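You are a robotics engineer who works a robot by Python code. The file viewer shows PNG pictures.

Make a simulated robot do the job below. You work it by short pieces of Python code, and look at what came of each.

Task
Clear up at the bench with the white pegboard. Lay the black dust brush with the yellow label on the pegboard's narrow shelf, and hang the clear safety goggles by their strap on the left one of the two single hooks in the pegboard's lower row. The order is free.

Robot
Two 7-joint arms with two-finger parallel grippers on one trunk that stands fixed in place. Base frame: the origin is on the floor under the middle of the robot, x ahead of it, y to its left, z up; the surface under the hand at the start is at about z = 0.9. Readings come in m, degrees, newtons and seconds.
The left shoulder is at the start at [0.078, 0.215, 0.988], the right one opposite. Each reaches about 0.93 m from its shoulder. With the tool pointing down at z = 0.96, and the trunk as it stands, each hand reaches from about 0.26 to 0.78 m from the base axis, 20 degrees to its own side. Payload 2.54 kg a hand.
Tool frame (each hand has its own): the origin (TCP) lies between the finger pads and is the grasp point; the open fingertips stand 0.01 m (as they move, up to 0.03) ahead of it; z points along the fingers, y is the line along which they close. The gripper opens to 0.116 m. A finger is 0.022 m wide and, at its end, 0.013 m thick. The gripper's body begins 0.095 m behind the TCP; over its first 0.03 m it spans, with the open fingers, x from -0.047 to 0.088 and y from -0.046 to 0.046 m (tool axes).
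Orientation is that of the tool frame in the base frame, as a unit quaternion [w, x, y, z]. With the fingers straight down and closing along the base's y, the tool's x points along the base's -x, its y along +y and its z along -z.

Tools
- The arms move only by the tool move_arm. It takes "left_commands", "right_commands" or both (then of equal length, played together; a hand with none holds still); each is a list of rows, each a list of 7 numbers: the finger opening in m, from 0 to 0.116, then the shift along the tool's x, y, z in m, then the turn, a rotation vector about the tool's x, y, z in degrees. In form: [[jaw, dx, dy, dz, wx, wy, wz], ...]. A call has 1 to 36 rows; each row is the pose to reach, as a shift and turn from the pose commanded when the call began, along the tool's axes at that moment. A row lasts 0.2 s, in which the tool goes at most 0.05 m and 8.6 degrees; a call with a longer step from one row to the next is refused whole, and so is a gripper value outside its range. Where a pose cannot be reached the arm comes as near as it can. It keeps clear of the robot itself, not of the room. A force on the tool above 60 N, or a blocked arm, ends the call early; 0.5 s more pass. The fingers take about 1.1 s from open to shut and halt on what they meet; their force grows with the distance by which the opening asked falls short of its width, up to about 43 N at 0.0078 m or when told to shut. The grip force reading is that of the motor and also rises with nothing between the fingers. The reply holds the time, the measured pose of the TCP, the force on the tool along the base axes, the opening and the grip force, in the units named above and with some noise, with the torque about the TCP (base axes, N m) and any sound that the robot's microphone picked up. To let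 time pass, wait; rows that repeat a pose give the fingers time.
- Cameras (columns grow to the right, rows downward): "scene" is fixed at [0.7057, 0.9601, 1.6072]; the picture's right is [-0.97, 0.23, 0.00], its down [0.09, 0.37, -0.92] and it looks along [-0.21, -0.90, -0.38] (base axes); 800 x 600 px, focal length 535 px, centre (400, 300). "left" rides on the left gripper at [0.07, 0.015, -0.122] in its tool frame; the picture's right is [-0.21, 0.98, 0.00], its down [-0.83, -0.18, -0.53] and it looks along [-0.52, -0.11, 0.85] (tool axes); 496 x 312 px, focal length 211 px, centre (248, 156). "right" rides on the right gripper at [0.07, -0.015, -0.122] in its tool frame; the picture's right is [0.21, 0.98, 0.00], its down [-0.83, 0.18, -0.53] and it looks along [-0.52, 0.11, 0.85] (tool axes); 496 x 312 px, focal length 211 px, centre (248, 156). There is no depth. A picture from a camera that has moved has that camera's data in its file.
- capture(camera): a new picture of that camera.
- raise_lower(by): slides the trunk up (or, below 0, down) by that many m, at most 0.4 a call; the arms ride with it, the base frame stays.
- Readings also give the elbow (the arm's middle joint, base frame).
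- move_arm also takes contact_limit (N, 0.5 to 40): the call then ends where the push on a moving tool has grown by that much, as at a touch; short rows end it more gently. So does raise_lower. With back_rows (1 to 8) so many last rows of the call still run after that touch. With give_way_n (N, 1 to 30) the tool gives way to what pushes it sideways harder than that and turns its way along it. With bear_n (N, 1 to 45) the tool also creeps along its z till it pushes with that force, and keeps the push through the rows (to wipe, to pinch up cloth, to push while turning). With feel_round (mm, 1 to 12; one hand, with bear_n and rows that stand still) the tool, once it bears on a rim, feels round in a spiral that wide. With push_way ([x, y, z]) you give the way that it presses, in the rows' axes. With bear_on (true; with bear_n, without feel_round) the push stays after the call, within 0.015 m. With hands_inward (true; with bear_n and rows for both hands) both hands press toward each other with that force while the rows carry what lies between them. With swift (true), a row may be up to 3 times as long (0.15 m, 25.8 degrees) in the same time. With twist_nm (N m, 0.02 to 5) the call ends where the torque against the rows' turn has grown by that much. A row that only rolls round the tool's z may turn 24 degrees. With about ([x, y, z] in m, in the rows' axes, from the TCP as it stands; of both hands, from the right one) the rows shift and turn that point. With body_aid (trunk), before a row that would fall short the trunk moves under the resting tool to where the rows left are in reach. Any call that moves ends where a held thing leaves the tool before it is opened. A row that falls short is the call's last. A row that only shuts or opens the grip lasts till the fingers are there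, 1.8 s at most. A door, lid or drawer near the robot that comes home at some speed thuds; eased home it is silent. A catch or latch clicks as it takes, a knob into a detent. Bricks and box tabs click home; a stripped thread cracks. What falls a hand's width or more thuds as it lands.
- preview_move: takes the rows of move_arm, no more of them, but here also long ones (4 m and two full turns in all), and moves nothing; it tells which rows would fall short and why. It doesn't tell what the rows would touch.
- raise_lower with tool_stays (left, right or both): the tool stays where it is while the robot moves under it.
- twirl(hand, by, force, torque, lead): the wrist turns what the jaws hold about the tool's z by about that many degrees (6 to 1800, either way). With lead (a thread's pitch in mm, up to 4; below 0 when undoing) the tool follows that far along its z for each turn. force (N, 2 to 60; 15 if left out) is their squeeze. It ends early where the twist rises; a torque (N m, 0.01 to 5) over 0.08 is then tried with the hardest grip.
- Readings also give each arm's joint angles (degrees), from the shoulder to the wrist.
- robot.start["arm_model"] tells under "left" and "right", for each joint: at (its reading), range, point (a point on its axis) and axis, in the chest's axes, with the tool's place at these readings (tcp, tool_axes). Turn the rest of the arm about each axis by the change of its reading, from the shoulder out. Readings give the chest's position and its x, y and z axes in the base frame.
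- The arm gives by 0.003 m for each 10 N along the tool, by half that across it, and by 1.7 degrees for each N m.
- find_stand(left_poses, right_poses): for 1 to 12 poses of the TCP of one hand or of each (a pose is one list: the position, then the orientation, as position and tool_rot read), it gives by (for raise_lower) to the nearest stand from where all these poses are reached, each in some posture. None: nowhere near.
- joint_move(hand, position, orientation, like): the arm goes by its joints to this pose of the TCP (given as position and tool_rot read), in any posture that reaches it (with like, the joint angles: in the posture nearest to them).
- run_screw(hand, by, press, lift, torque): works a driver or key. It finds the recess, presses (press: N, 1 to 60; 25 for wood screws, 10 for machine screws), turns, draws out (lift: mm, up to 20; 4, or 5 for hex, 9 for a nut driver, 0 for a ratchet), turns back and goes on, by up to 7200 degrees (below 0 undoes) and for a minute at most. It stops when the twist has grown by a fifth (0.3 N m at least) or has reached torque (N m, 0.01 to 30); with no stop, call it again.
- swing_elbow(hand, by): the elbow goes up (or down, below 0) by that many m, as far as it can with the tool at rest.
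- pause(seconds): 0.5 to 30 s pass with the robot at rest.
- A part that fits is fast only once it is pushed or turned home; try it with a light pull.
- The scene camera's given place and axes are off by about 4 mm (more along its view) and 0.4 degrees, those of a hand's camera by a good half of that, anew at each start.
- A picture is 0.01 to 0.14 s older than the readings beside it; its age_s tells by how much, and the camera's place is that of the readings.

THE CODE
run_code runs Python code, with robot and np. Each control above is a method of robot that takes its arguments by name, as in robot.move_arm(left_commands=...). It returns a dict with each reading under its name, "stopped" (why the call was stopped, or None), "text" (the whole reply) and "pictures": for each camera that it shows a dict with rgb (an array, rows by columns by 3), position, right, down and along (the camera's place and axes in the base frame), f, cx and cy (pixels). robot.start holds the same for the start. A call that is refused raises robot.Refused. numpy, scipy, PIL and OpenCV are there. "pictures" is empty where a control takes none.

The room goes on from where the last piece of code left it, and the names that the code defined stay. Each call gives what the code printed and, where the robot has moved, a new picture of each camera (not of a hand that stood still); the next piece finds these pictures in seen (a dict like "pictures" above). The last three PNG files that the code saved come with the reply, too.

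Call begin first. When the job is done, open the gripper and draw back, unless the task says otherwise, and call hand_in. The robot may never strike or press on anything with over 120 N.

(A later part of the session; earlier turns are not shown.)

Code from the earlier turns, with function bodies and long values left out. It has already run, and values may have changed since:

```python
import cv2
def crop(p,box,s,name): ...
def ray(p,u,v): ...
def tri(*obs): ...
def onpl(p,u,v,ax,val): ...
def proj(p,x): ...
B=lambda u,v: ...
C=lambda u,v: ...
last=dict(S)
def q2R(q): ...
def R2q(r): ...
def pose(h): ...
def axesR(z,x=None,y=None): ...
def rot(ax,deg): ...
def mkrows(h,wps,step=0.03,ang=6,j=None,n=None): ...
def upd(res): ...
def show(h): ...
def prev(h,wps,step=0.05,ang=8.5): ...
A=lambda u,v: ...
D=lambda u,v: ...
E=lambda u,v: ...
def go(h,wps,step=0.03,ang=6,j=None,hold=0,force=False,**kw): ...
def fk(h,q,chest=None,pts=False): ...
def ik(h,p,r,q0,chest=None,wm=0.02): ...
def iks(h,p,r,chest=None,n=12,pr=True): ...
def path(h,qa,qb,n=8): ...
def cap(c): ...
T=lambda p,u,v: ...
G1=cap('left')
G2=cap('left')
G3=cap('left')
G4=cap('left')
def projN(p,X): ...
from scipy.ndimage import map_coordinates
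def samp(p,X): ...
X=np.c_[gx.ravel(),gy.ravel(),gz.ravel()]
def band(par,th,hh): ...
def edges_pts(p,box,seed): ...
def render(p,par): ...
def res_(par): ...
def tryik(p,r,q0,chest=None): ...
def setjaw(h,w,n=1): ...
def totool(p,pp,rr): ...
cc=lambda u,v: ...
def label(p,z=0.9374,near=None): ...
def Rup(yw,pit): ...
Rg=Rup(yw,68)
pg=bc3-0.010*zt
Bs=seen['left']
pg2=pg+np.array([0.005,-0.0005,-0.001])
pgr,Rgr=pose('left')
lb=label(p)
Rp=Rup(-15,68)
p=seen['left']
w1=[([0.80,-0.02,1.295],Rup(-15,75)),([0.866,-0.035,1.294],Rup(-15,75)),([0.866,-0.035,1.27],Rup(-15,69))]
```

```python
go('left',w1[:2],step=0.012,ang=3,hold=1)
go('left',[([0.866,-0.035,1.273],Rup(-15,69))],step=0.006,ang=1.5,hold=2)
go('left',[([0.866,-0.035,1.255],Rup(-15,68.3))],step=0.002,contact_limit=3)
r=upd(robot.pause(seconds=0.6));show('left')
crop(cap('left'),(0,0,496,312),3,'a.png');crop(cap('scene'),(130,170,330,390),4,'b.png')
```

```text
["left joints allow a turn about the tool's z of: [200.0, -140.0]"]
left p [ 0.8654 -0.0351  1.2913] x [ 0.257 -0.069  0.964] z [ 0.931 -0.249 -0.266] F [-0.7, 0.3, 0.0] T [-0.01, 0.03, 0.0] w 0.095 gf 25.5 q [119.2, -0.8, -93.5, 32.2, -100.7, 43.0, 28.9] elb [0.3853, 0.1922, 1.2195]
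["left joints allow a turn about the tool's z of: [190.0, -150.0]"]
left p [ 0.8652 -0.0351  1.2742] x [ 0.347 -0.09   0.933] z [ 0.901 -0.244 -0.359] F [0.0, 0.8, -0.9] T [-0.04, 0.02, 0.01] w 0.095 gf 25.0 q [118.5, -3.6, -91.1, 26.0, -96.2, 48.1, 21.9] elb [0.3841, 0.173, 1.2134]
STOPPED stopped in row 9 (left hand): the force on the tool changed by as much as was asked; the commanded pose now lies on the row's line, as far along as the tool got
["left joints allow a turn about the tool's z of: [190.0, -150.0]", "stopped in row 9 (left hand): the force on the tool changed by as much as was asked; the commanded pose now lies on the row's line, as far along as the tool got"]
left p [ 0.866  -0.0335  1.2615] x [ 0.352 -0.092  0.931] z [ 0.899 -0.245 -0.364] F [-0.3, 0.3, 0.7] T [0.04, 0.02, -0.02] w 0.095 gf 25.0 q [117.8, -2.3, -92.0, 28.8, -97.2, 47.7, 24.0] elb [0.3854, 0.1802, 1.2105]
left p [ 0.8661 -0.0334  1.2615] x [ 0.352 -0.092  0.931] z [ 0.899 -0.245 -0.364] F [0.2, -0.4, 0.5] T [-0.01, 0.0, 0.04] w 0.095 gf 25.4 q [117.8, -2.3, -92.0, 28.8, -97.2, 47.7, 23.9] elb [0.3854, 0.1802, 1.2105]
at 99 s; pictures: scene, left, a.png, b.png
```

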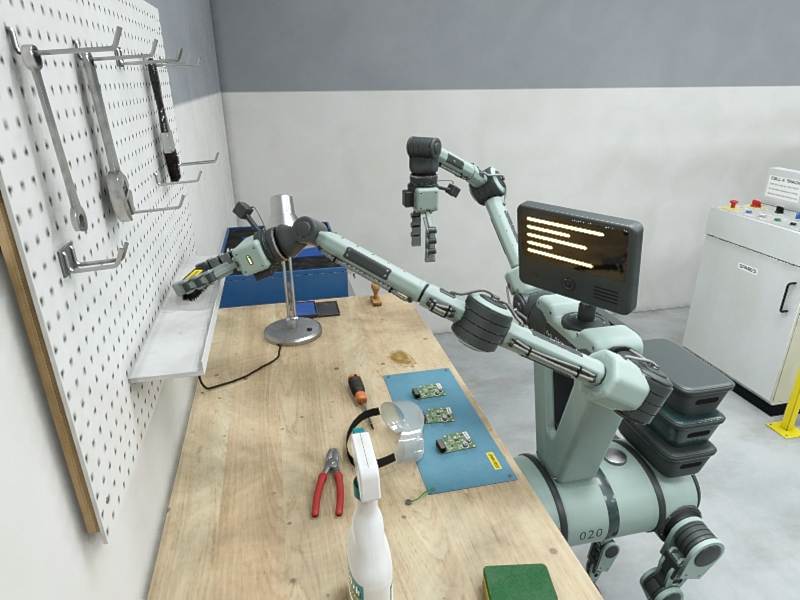

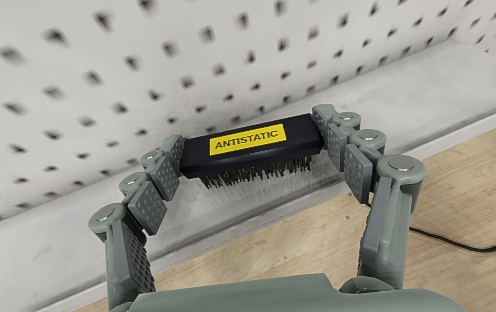

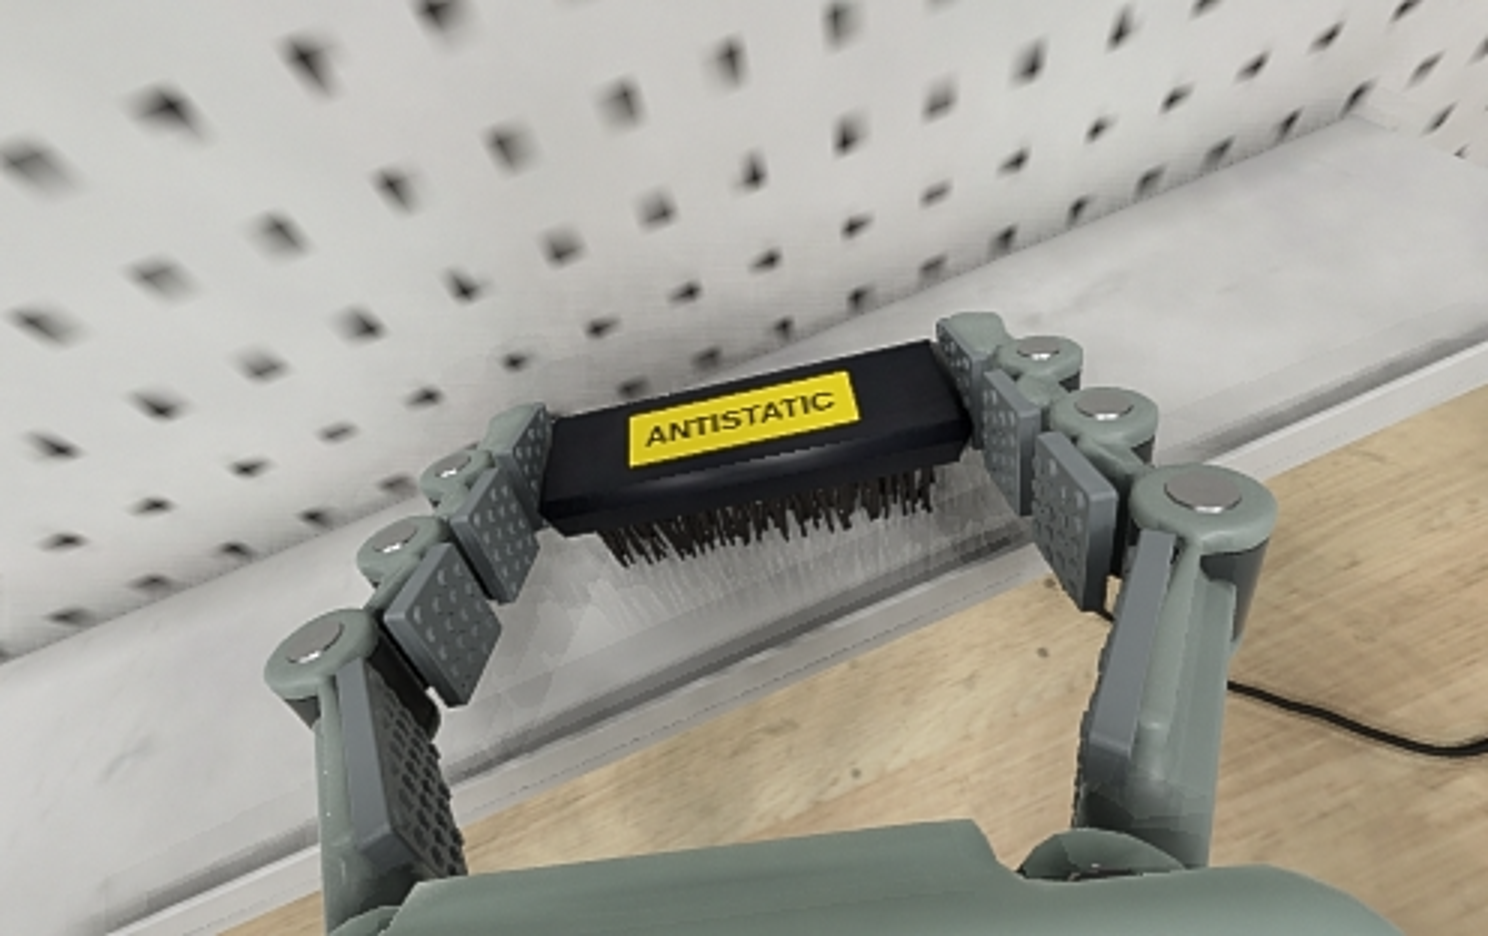

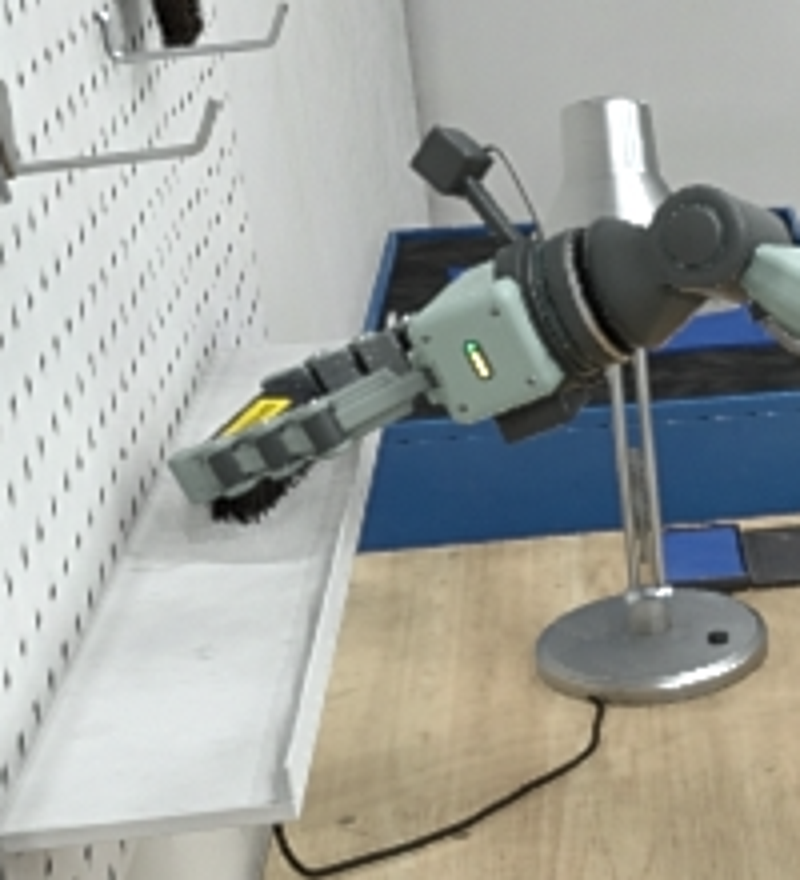

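```python
setjaw('left',0.102,2)
setjaw('left',0.116,3)
p_,r_=pose('left');zt=r_.apply([0,0,1])
go('left',[(p_-0.05*zt,r_)],step=0.01,hold=1)
go('left',[(p_-0.12*zt,r_)],step=0.02,hold=2)
p=cap('left');print(label(p,1.2645));crop(cap('scene'),(130,170,330,390),4,'b.png')
```

```text
jaw 0.1019 gf 0.1 F [0.2, 0.5, 0.6] None
jaw 0.1159 gf 0.0 F [-0.8, 0.4, -0.1] None
["left joints allow a turn about the tool's z of: [200.0, -140.0]"]
left p [ 0.822  -0.0222  1.28  ] x [ 0.352 -0.092  0.931] z [ 0.899 -0.245 -0.364] F [-0.8, -1.3, 0.2] T [0.04, -0.01, 0.04] w 0.1159 gf 0.1 q [122.4, 7.6, -94.1, 48.6, -100.9, 51.2, 36.0] elb [0.3741, 0.2397, 1.2381]
["left joints allow a turn about the tool's z of: [210.0, -130.0]"]
left p [ 0.758  -0.0055  1.3067] x [ 0.352 -0.092  0.931] z [ 0.899 -0.245 -0.364] F [0.2, 0.3, -1.1] T [-0.02, 0.0, -0.01] w 0.1159 gf 0.0 q [128.2, 16.3, -93.6, 65.2, -102.5, 56.8, 44.2] elb [0.3468, 0.2937, 1.2591]
[(array([ 0.8729, -0.0356]), 51.1, 15.7, 76.1)]
at 105 s; pictures: scene, left, b.png
```

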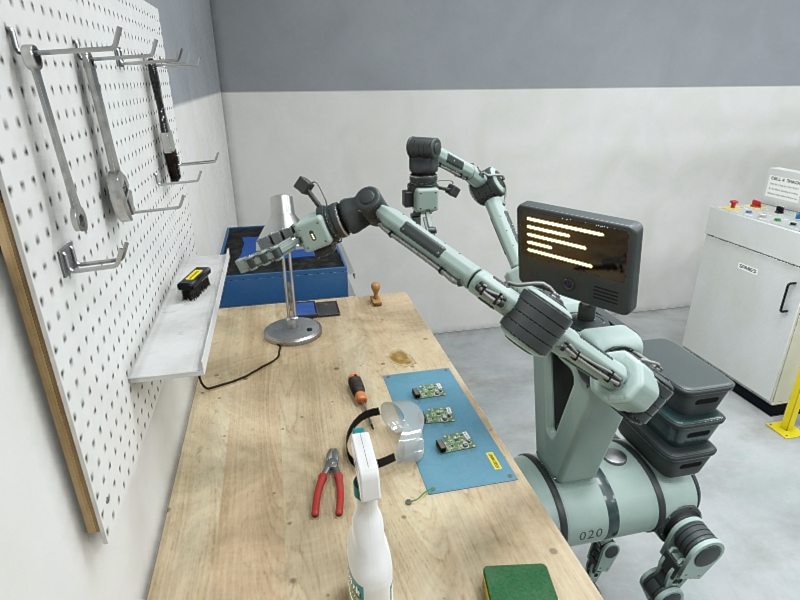

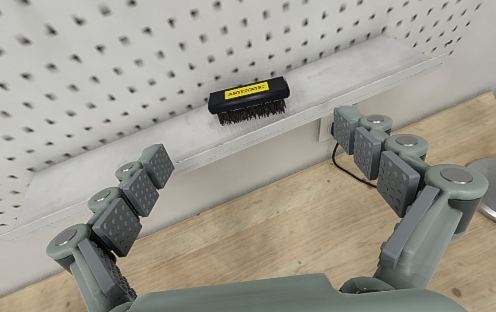

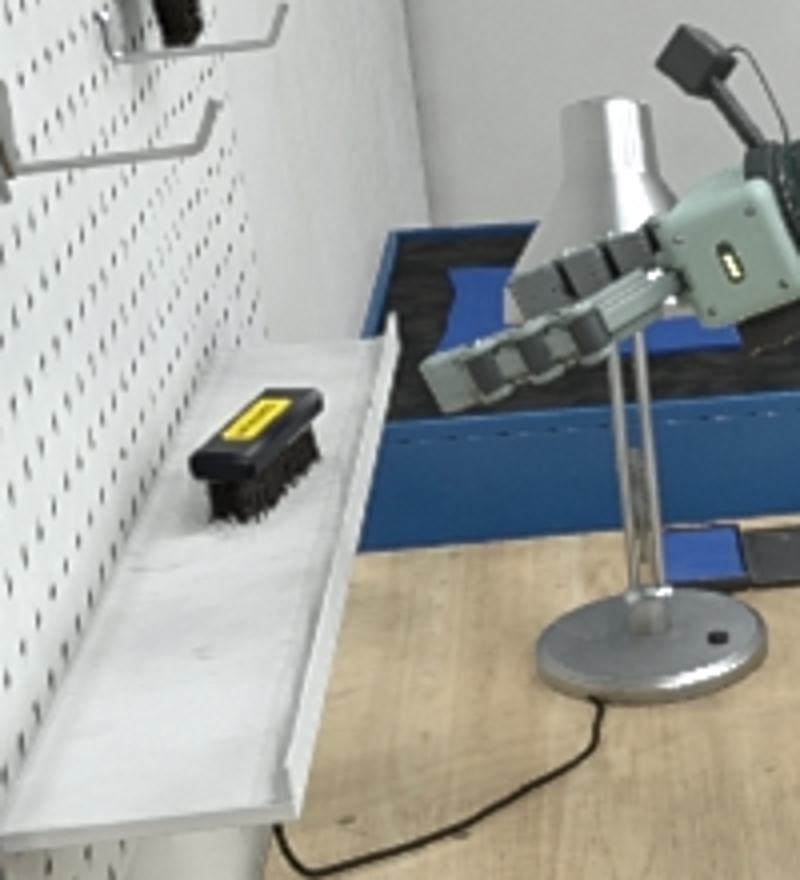

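```python
go('left',[([0.64,0.08,1.22],Rup(0,40)),([0.58,0.09,1.07],Rup(0,0))],hold=3)
G5=cap('left');crop(G5,(0,0,496,312),3,'a.png')
go('left',[([0.565,0.003,1.03],Rup(0,-8))],hold=3)
G6=cap('left');crop(G6,(0,0,496,312),3,'b.png')
```

```text
["left joints allow a turn about the tool's z of: [220.0, -140.0]"]
left p [0.578  0.0919 1.0709] x [1.    0.002 0.   ] z [-0.     0.008 -1.   ] F [0.5, 0.0, 0.7] T [0.0, 0.0, -0.04] w 0.1159 gf 0.0 q [121.5, 23.4, -97.2, 73.7, -64.0, 103.7, 51.5] elb [0.3609, 0.3366, 1.2202]
["left joints allow a turn about the tool's z of: [230.0, -140.0]"]
left p [0.5678 0.0004 1.0264] x [ 0.99   0.004 -0.142] z [-0.142  0.002 -0.99 ] F [0.4, -0.1, -0.2] T [-0.01, -0.01, 0.04] w 0.1159 gf 0.2 q [115.7, 11.0, -96.6, 65.1, -59.7, 103.9, 56.0] elb [0.3929, 0.262, 1.1979]
at 110 s; pictures: scene, left, a.png, b.png
```

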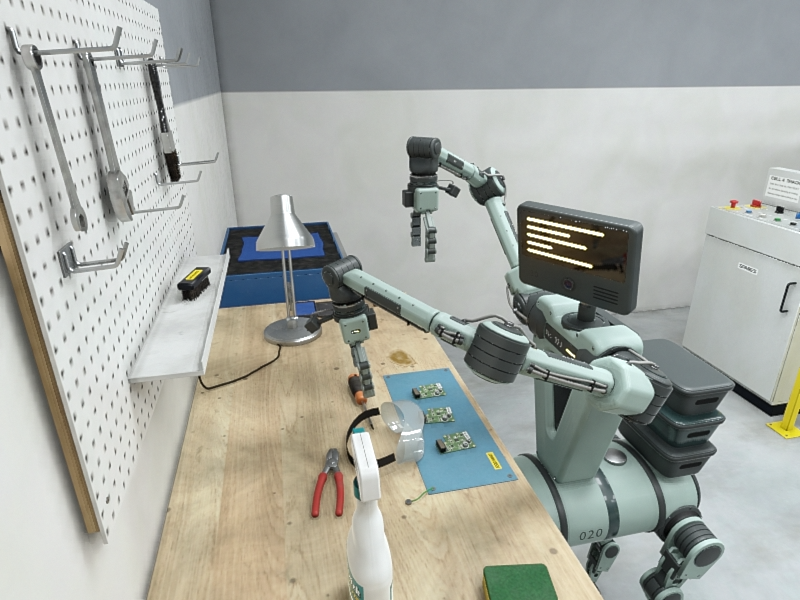

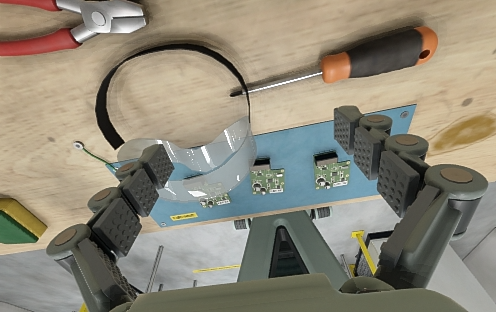

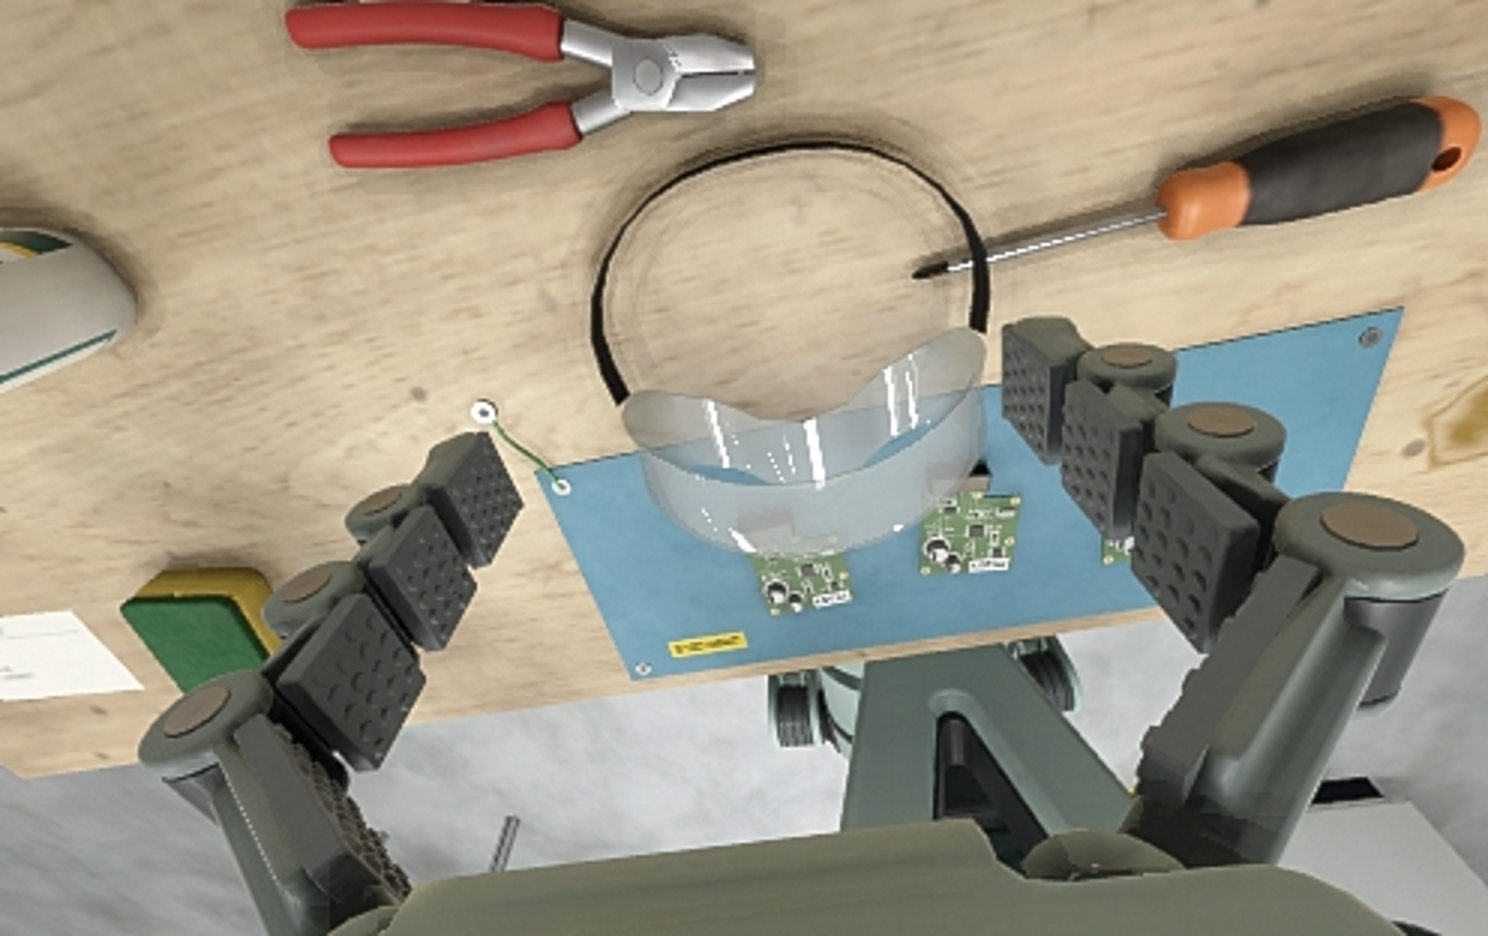

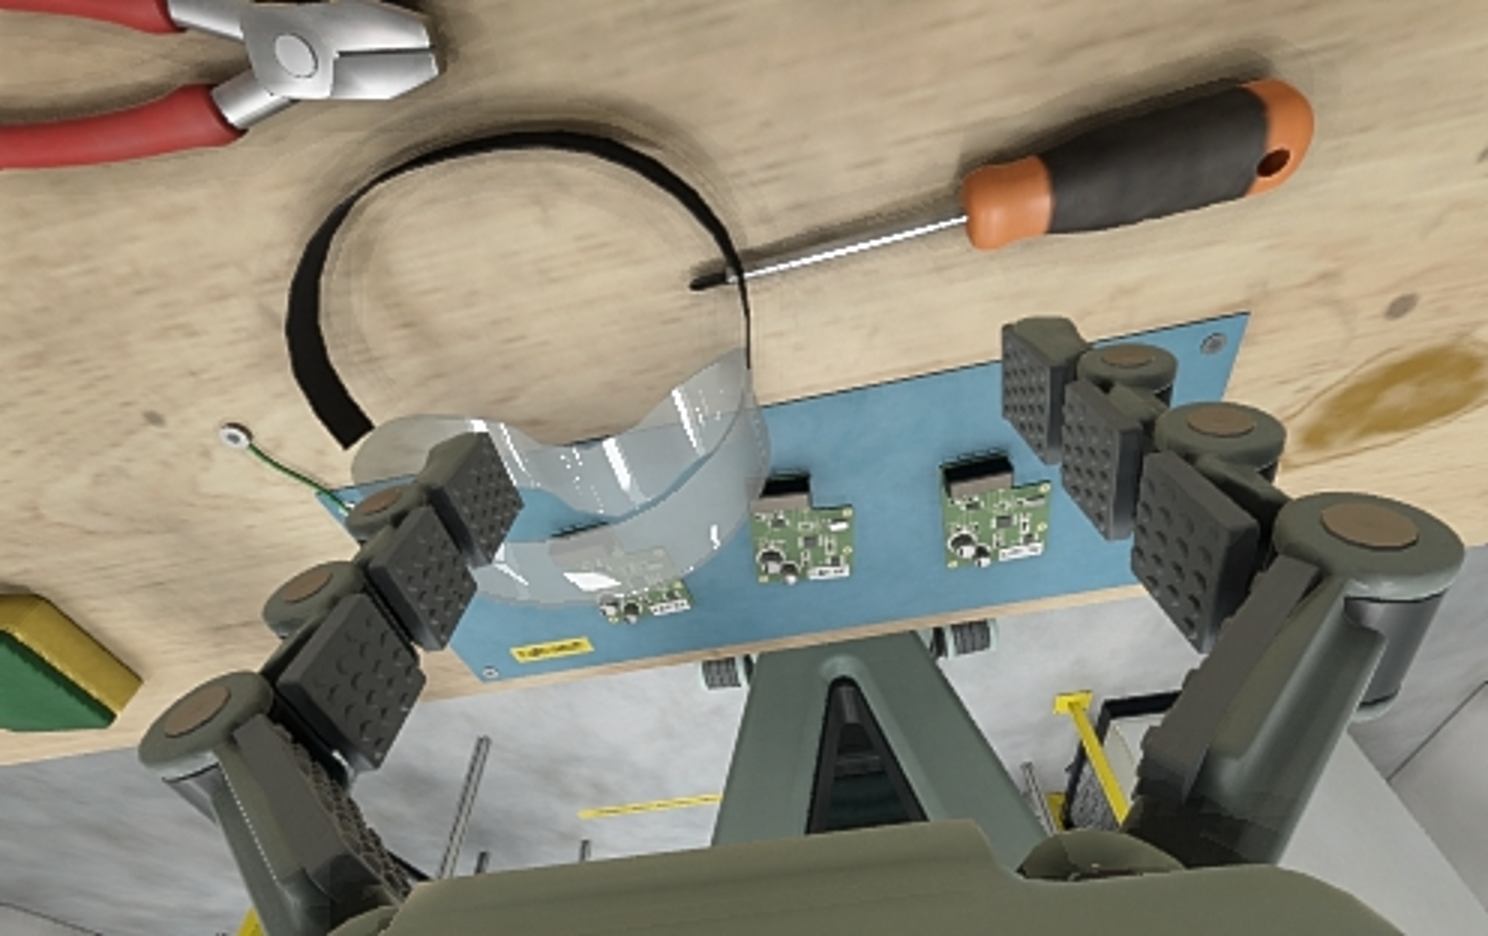

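```python
def sampd(p,X):
    uv=projN(p,X);g=np.asarray(p['rgb']).astype(np.uint8).max(2)
    g=cv2.erode(cv2.resize(g,None,fx=3,fy=3,interpolation=cv2.INTER_CUBIC),np.ones((5,5),np.uint8)).astype(float)
    return map_coordinates(g,[uv[:,1]*3-.5,uv[:,0]*3-.5],order=1,cval=0)
m=np.ones(len(X),bool)
for p in (G1,G2,G3,G4,G5,G6): m&=sampd(p,X)<85
Xs=X[m];print(len(Xs))
an=np.degrees(np.arctan2(Xs[:,1]-0.081,Xs[:,0]-0.536))
SP=[]
for a in range(-85,86,5):
    s=Xs[np.abs(an-a)<2]
    if len(s): SP.append(s.mean(0));print(a,len(s),s.mean(0),'z',s[:,2].min().round(3),s[:,2].max().round(3))
SP=np.array(SP)
A_=np.c_[np.ones(len(SP)),SP[:,0]-0.536,SP[:,1]-0.081];co=np.linalg.lstsq(A_,SP[:,2],rcond=None)[0];print(co,np.degrees(np.arctan(co[1:])))
print('L end top',tri(T(Bs,1357,234),T(G3,1117,202),T(G6,345,449)),'bot',tri(T(Bs,1324,320),T(G3,1090,194),T(G6,374,428)))
print('screwdriver tip',tri(T(G6,690,286),T(G5,913,274),T(G3,758,312)),'collar',tri(T(G6,966,218),T(G5,1160,214),T(G3,548,372)))
```

```text
16671
-85 214 [0.5429 0.0036 0.9415] z 0.928 0.951
-80 250 [0.5499 0.002  0.939 ] z 0.926 0.95
-75 917 [0.556  0.0077 0.9153] z 0.9 0.948
-70 668 [0.5655 0.0002 0.9285] z 0.903 0.945
-65 552 [0.5722 0.0029 0.9334] z 0.918 0.948
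-60 341 [0.5802 0.0043 0.9278] z 0.915 0.939
-55 306 [0.5872 0.0079 0.9238] z 0.912 0.936
-50 320 [0.5936 0.0125 0.9191] z 0.906 0.933
-45 294 [0.5991 0.0178 0.9158] z 0.903 0.927
-40 298 [0.6041 0.0239 0.9123] z 0.901 0.924
-35 391 [0.6083 0.0304 0.9096] z 0.9 0.923
-30 498 [0.6122 0.0371 0.9073] z 0.9 0.92
-25 477 [0.6149 0.0442 0.9065] z 0.9 0.919
-20 511 [0.6169 0.0517 0.9061] z 0.9 0.918
-15 499 [0.6182 0.059  0.9062] z 0.9 0.918
-10 494 [0.6192 0.0664 0.9063] z 0.9 0.918
-5 496 [0.6197 0.0736 0.9064] z 0.9 0.917
0 461 [0.62   0.081  0.9065] z 0.9 0.919
5 492 [0.6198 0.0884 0.9067] z 0.9 0.919
10 454 [0.6194 0.0956 0.9068] z 0.9 0.919
15 410 [0.6185 0.1031 0.9063] z 0.9 0.919
20 337 [0.6173 0.1104 0.907 ] z 0.9 0.921
25 247 [0.6153 0.1178 0.9082] z 0.9 0.922
30 208 [0.6125 0.1248 0.9121] z 0.9 0.926
35 211 [0.6084 0.1318 0.9148] z 0.9 0.927
40 253 [0.6041 0.1383 0.919 ] z 0.903 0.93
45 78 [0.6003 0.1423 0.9189] z 0.91 0.929
55 188 [0.5858 0.1542 0.9292] z 0.918 0.938
60 426 [0.5797 0.157  0.9293] z 0.918 0.94
65 492 [0.5726 0.1595 0.9308] z 0.92 0.943
70 482 [0.5649 0.161  0.9333] z 0.922 0.945
75 458 [0.5576 0.1613 0.9347] z 0.923 0.947
80 435 [0.5503 0.1607 0.9367] z 0.925 0.948
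85 240 [0.5432 0.1594 0.941 ] z 0.932 0.95
[ 0.9438 -0.4366  0.026 ] [-23.5867   1.487 ]
L end top (array([0.538 , 0.1587, 0.9486]), [0.0011, 0.0025, 0.0023]) bot (array([0.5343, 0.1581, 0.9297]), [0.0007, 0.0019, 0.0017])
screwdriver tip (array([0.5545, 0.0217, 0.903 ]), [0.0014, 0.0018, 0.0011]) collar (array([ 0.5598, -0.0818,  0.9077]), [0.0004, 0.001, 0.0006])
at 110 s; pictures: none, as the robot has not moved
```

```python
Rgg=Rup(0,-12);zt=Rgg.apply([0,0,1])
pgg=np.array([0.559,0.001,0.932])-0.0167*zt
setjaw('left',0.03,3)
go('left',[(pgg-0.04*zt,Rgg)],step=0.015,hold=2)
crop(cap('left'),(60,20,400,230),4,'a.png')
go('left',[(pgg,Rgg)],step=0.005,hold=2,contact_limit=3)
crop(cap('left'),(60,20,400,230),4,'b.png');crop(cap('scene'),(310,350,450,480),6,'c.png')
```

```text
jaw 0.0298 gf 0.1 F [-0.2, -0.4, 0.6] None
["left joints allow a turn about the tool's z of: [230.0, -140.0]"]
left p [0.5682 0.0033 0.9904] x [ 0.977 -0.003 -0.213] z [-0.213  0.006 -0.977] F [-0.5, -0.1, -0.5] T [-0.01, -0.02, -0.01] w 0.0298 gf 0.0 q [111.8, 10.6, -97.7, 64.1, -59.4, 103.8, 54.6] elb [0.3987, 0.2609, 1.1757]
["left joints allow a turn about the tool's z of: [230.0, -140.0]"]
left p [ 0.5647 -0.0003  0.9479] x [ 0.979 -0.006 -0.205] z [-0.205 -0.001 -0.979] F [0.3, -0.2, 0.0] T [0.03, -0.01, -0.04] w 0.0298 gf 0.0 q [109.6, 12.4, -100.0, 69.5, -60.3, 98.0, 56.2] elb [0.4035, 0.2689, 1.1645]
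at 115 s; pictures: scene, left, a.png, b.png, c.png
```

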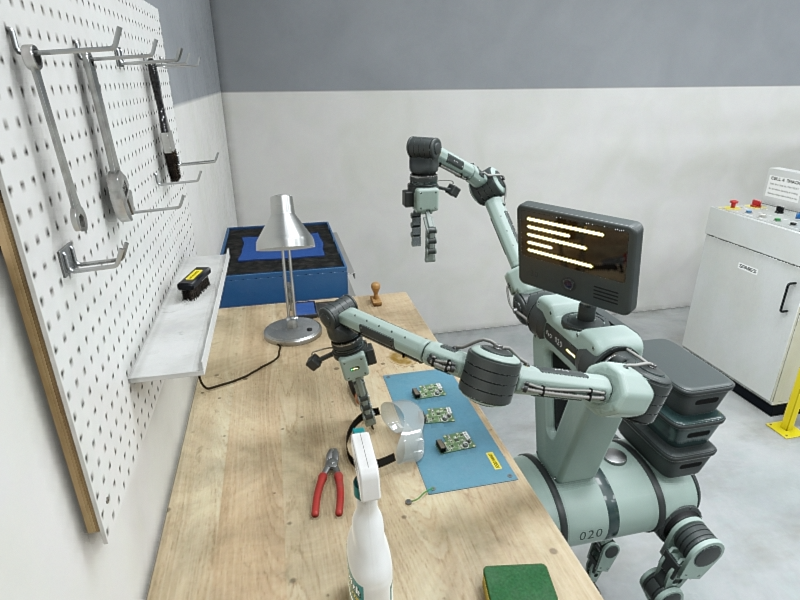

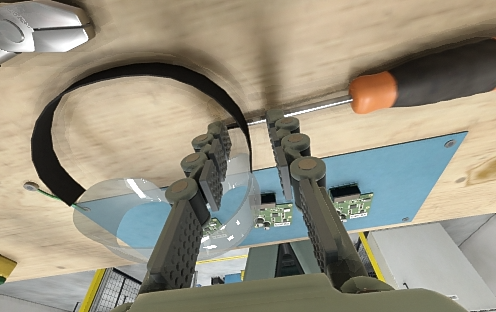

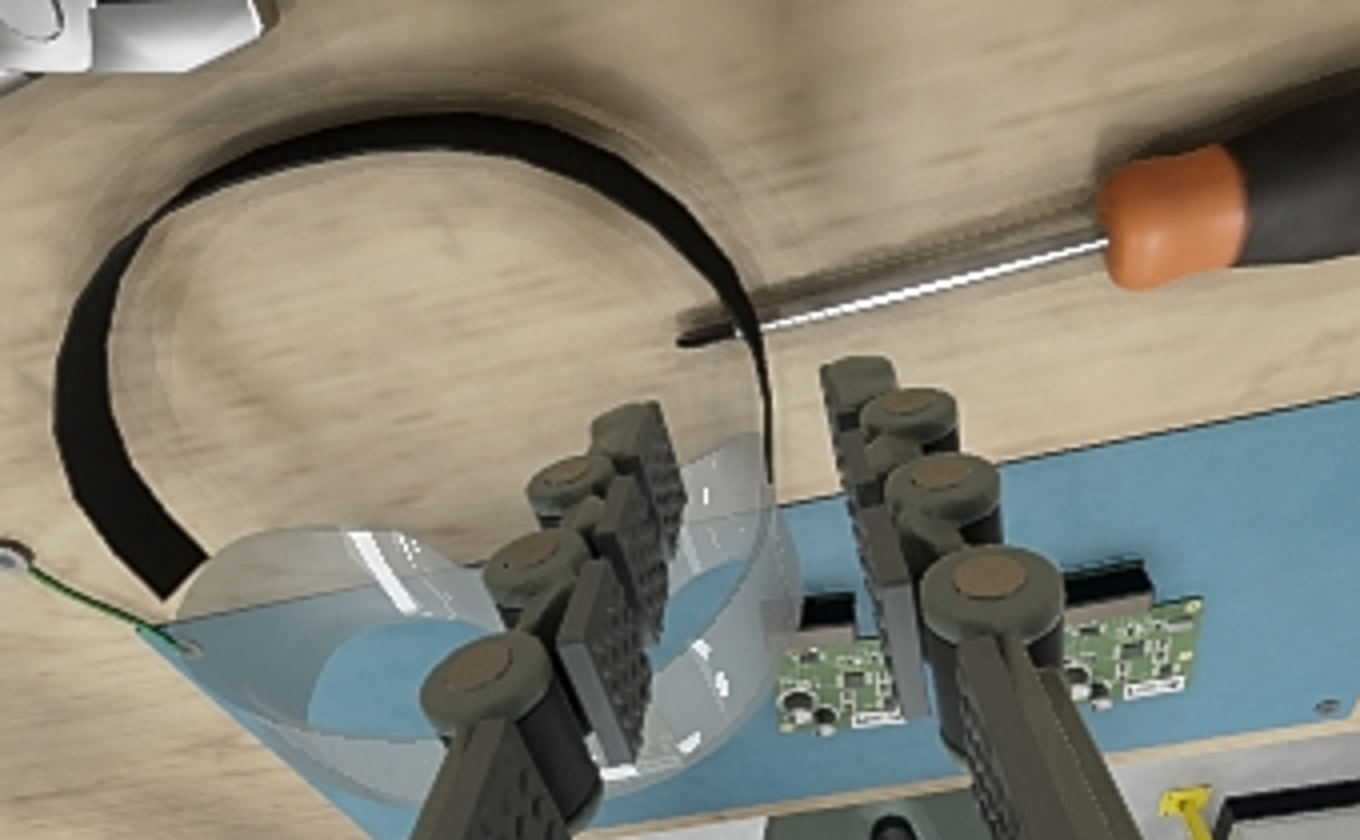

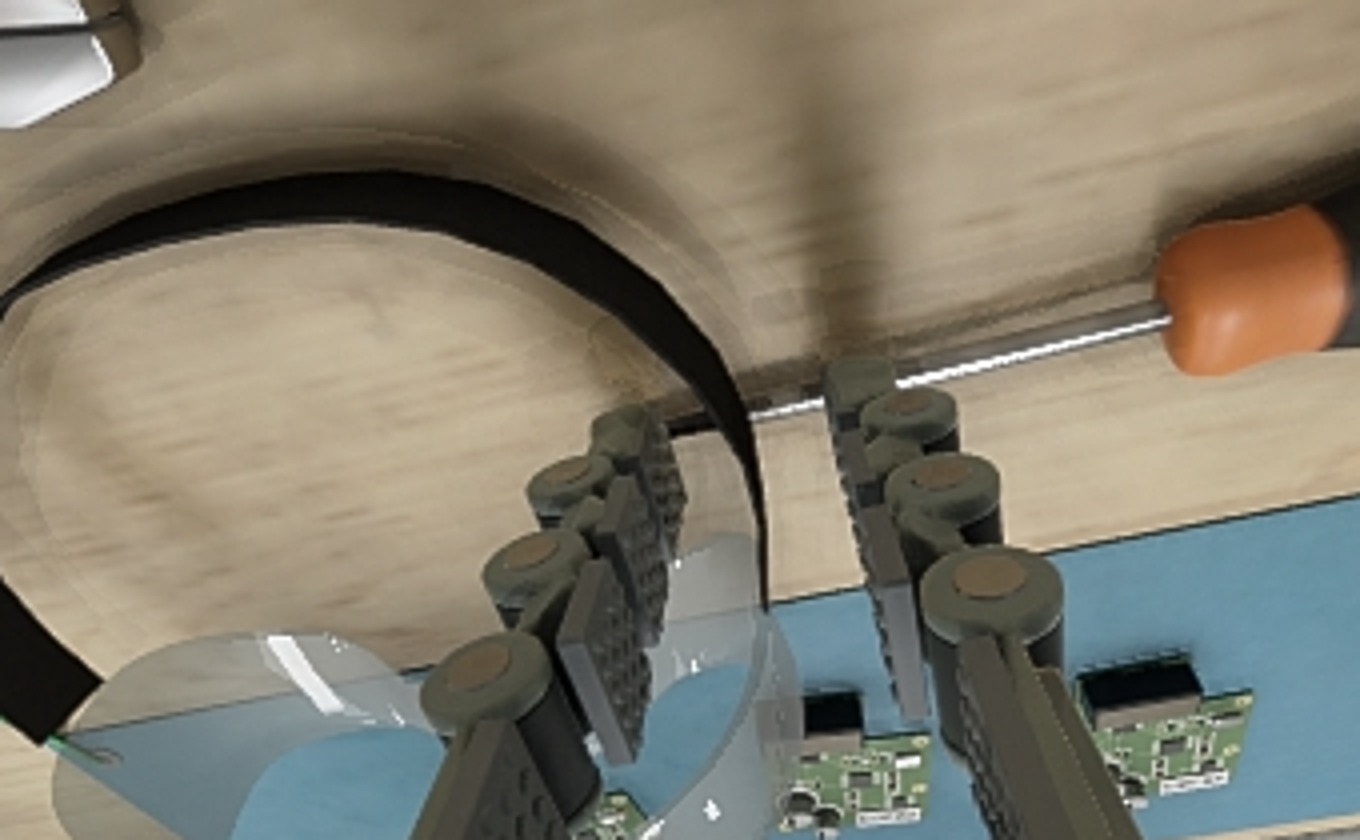

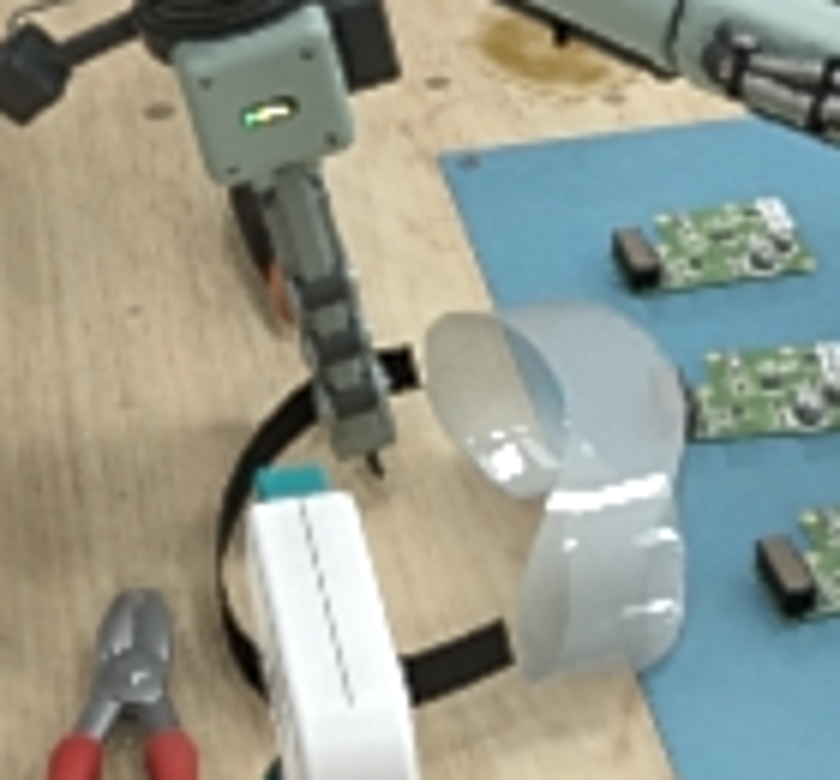

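```python
setjaw('left',0.012,2)
setjaw('left',0.0,4)
pG,RG=pose('left');Gc=cap('left');crop(Gc,(0,20,400,280),3,'a.png')
go('left',[(pG+[0,0,0.03],RG)],step=0.005,hold=3)
Gl=cap('left');crop(Gl,(0,20,400,280),3,'b.png');crop(cap('scene'),(310,340,450,480),6,'c.png')
```

```text
jaw 0.0121 gf 0.0 F [-0.5, -0.1, 1.3] None
jaw 0.0057 gf 41.6 F [0.0, -1.1, -0.9] None
["left joints allow a turn about the tool's z of: [230.0, -140.0]"]
left p [ 0.5639 -0.0007  0.9772] x [ 0.979  0.001 -0.203] z [-0.203 -0.006 -0.979] F [-0.3, -0.7, -1.1] T [-0.05, -0.04, 0.01] w 0.0057 gf 42.6 q [111.6, 11.8, -98.7, 67.4, -59.0, 100.7, 56.3] elb [0.3995, 0.2698, 1.1754]
at 120 s; pictures: scene, left, a.png, b.png, c.png
```

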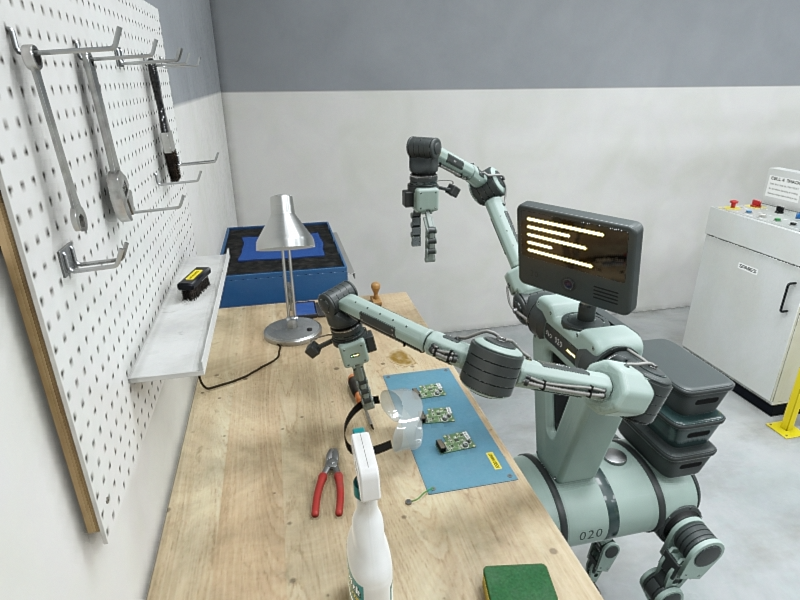

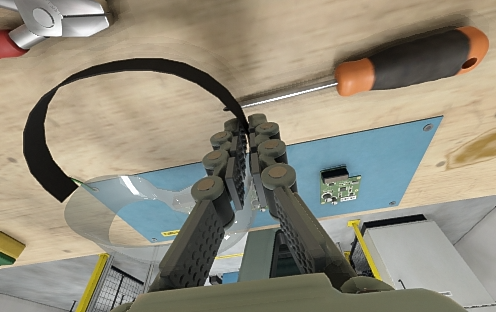

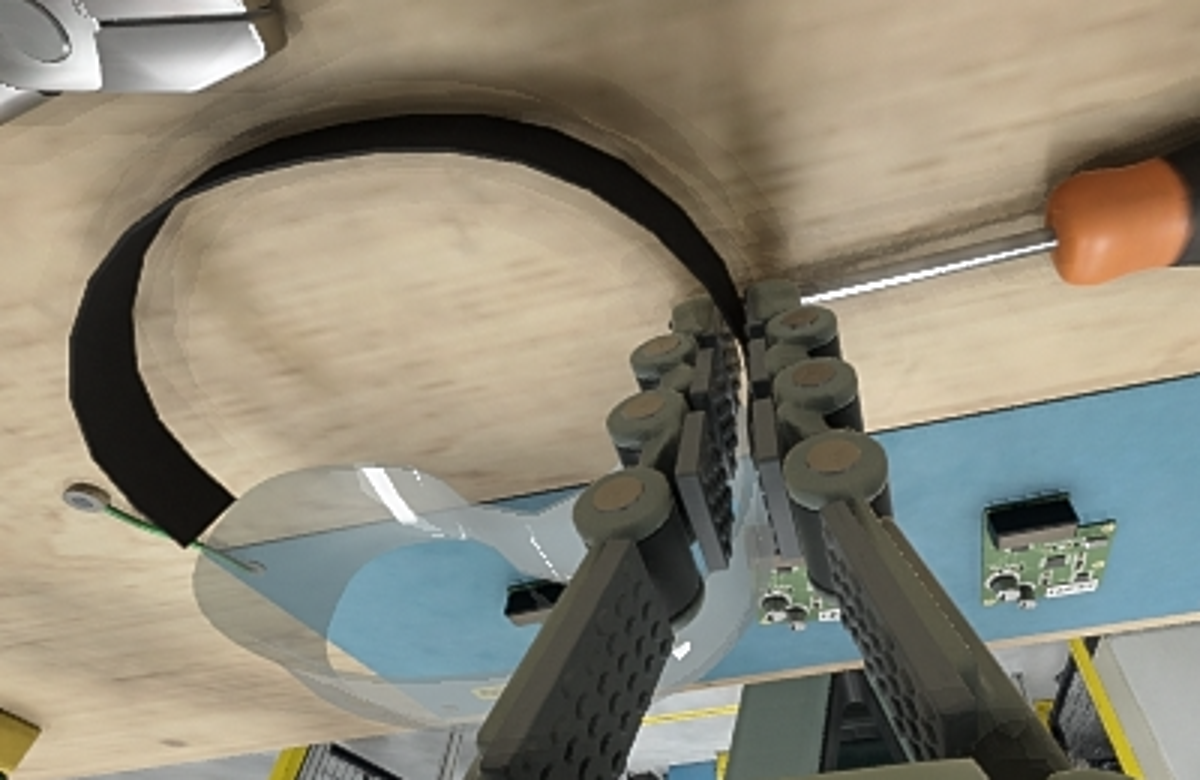

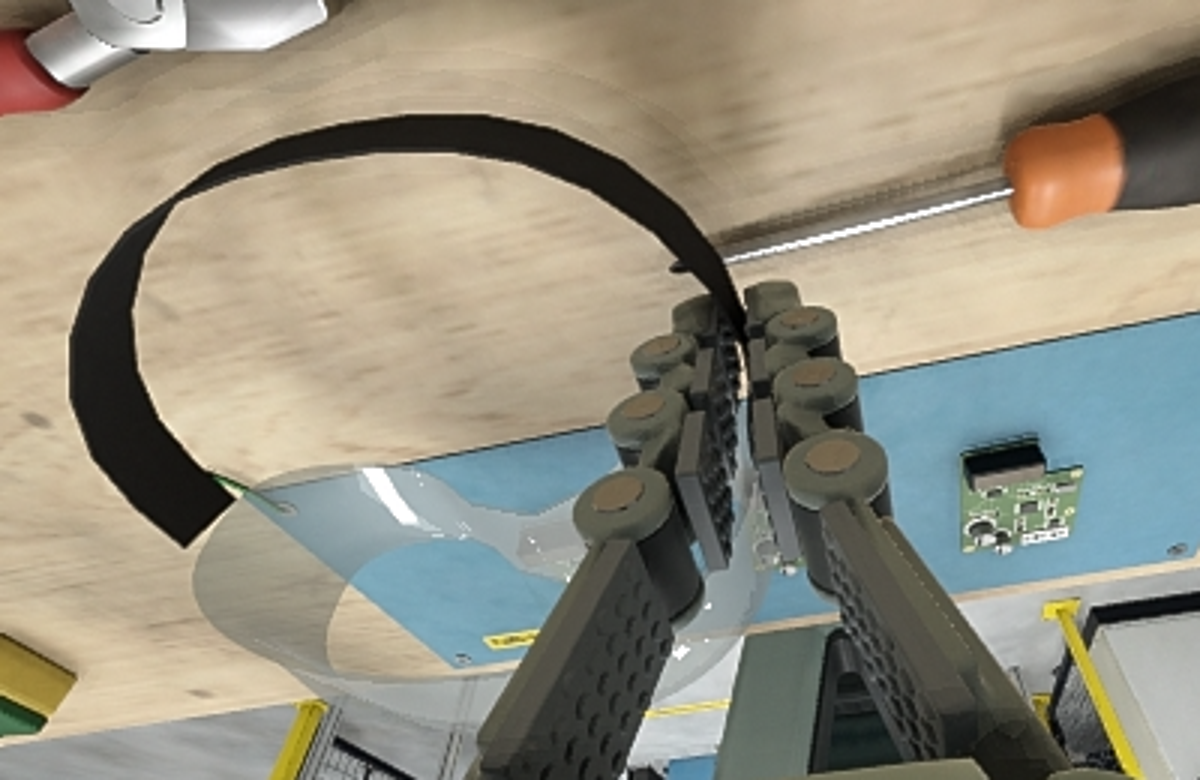

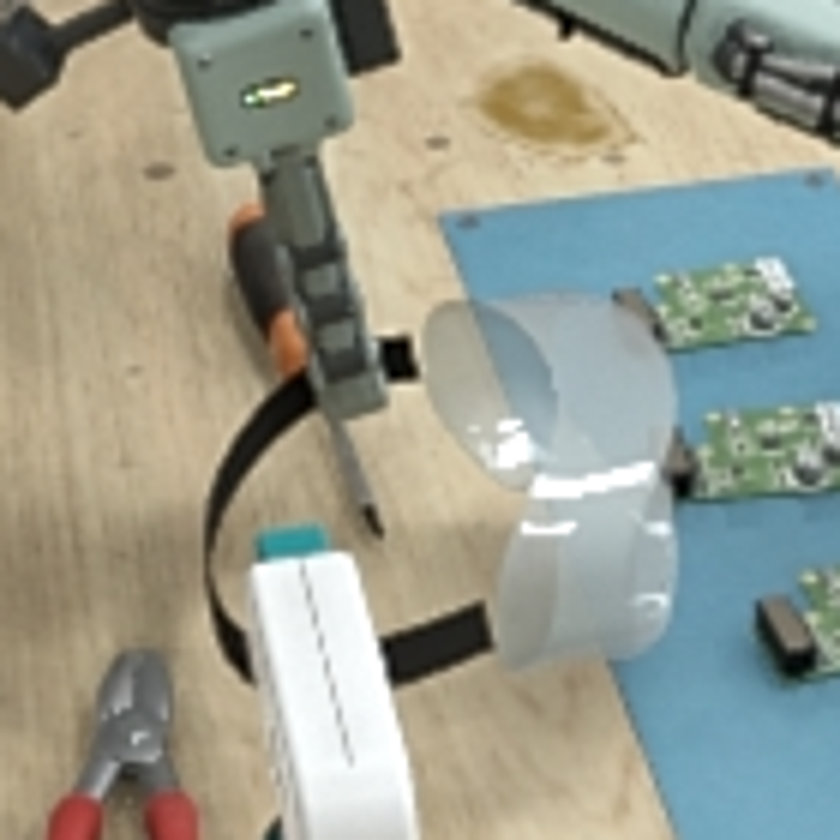

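```python
e1=onpl(Gc,186/3,20+548/3,2,0.9486);e0=onpl(G6,345/3,449/3,2,0.9486);print(e0,e1)
piv=np.array([0.561,0.001,0.931])
dyaw=np.degrees(np.arctan2(*(e1-piv)[[1,0]])-np.arctan2(*(e0-piv)[[1,0]]));print('dyaw',dyaw)
Rgo=rot('z',dyaw)*rot('y',21);Ogo=piv+rot('z',dyaw).apply(np.array([0.536,0.081,0.940])-piv)
# goggles in the tool frame
Rtg=RG.inv()*Rgo;Otg=RG.inv().apply(Ogo-pG)
apex_t=Otg+Rtg.apply([0.090,0,0]);print('apex in tool',apex_t,'O',Otg)
Rhang_g=axesR([-1,0,0],x=[0,0,1])
Rh=Rhang_g*Rtg.inv();print(Rh.as_matrix())
def tcp_for(apex,Rr=None): return np.array(apex)-(Rr or Rh).apply(apex_t)
for a in ([0.75,0.1155,1.465],[0.878,0.1155,1.465],[0.878,0.1155,1.42]): print(tcp_for(a))
wps=[(pG+[0,0,0.12],RG),([0.62,0.03,1.22],Rup(0,40)),(tcp_for([0.74,0.1155,1.465]),Rh)]
prev('left',wps+[(tcp_for([0.878,0.1155,1.465]),Rh),(tcp_for([0.878,0.1155,1.42]),Rh)])
go('left',wps[:2],step=0.02,ang=4)
go('left',wps[2:],step=0.02,ang=4,hold=3)
crop(cap('left'),(0,0,496,312),3,'a.png');crop(cap('scene'),(100,140,380,390),4,'b.png')
```

```text
[0.5404 0.159  0.9486] [0.5465 0.1577 0.9486]
dyaw -2.1595600677815603
apex in tool [ 0.0652 -0.0789  0.027 ] O [-0.0235 -0.0822  0.0124]
[[-0.1612 -0.0179  0.9868]
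 [ 0.0385 -0.9992 -0.0118]
 [ 0.9862  0.0361  0.1618]]
[0.7325 0.0344 1.3992]
[0.8605 0.0344 1.3992]
[0.8605 0.0344 1.3542]
20 every row is in reach
["left joints allow a turn about the tool's z of: [230.0, -110.0]"]
left p [0.6216 0.0307 1.222 ] x [ 0.767 -0.006  0.641] z [ 0.641 -0.    -0.767] F [0.3, -0.5, -1.5] T [-0.08, 0.02, -0.03] w 0.0057 gf 41.6 q [137.8, 19.0, -98.9, 78.7, -81.5, 85.4, 58.4] elb [0.3072, 0.3105, 1.2978]
["left joints allow a turn about the tool's z of: [290.0, -110.0]"]
left p [0.7216 0.0359 1.3974] x [-0.16   0.038  0.986] z [ 0.987 -0.011  0.161] F [-0.8, 0.3, -0.3] T [-0.07, 0.04, 0.01] w 0.0057 gf 41.8 q [139.2, 19.9, -107.6, 82.3, -140.8, 56.9, 88.3] elb [0.3015, 0.316, 1.3006]
at 128 s; pictures: scene, left, a.png, b.png
```

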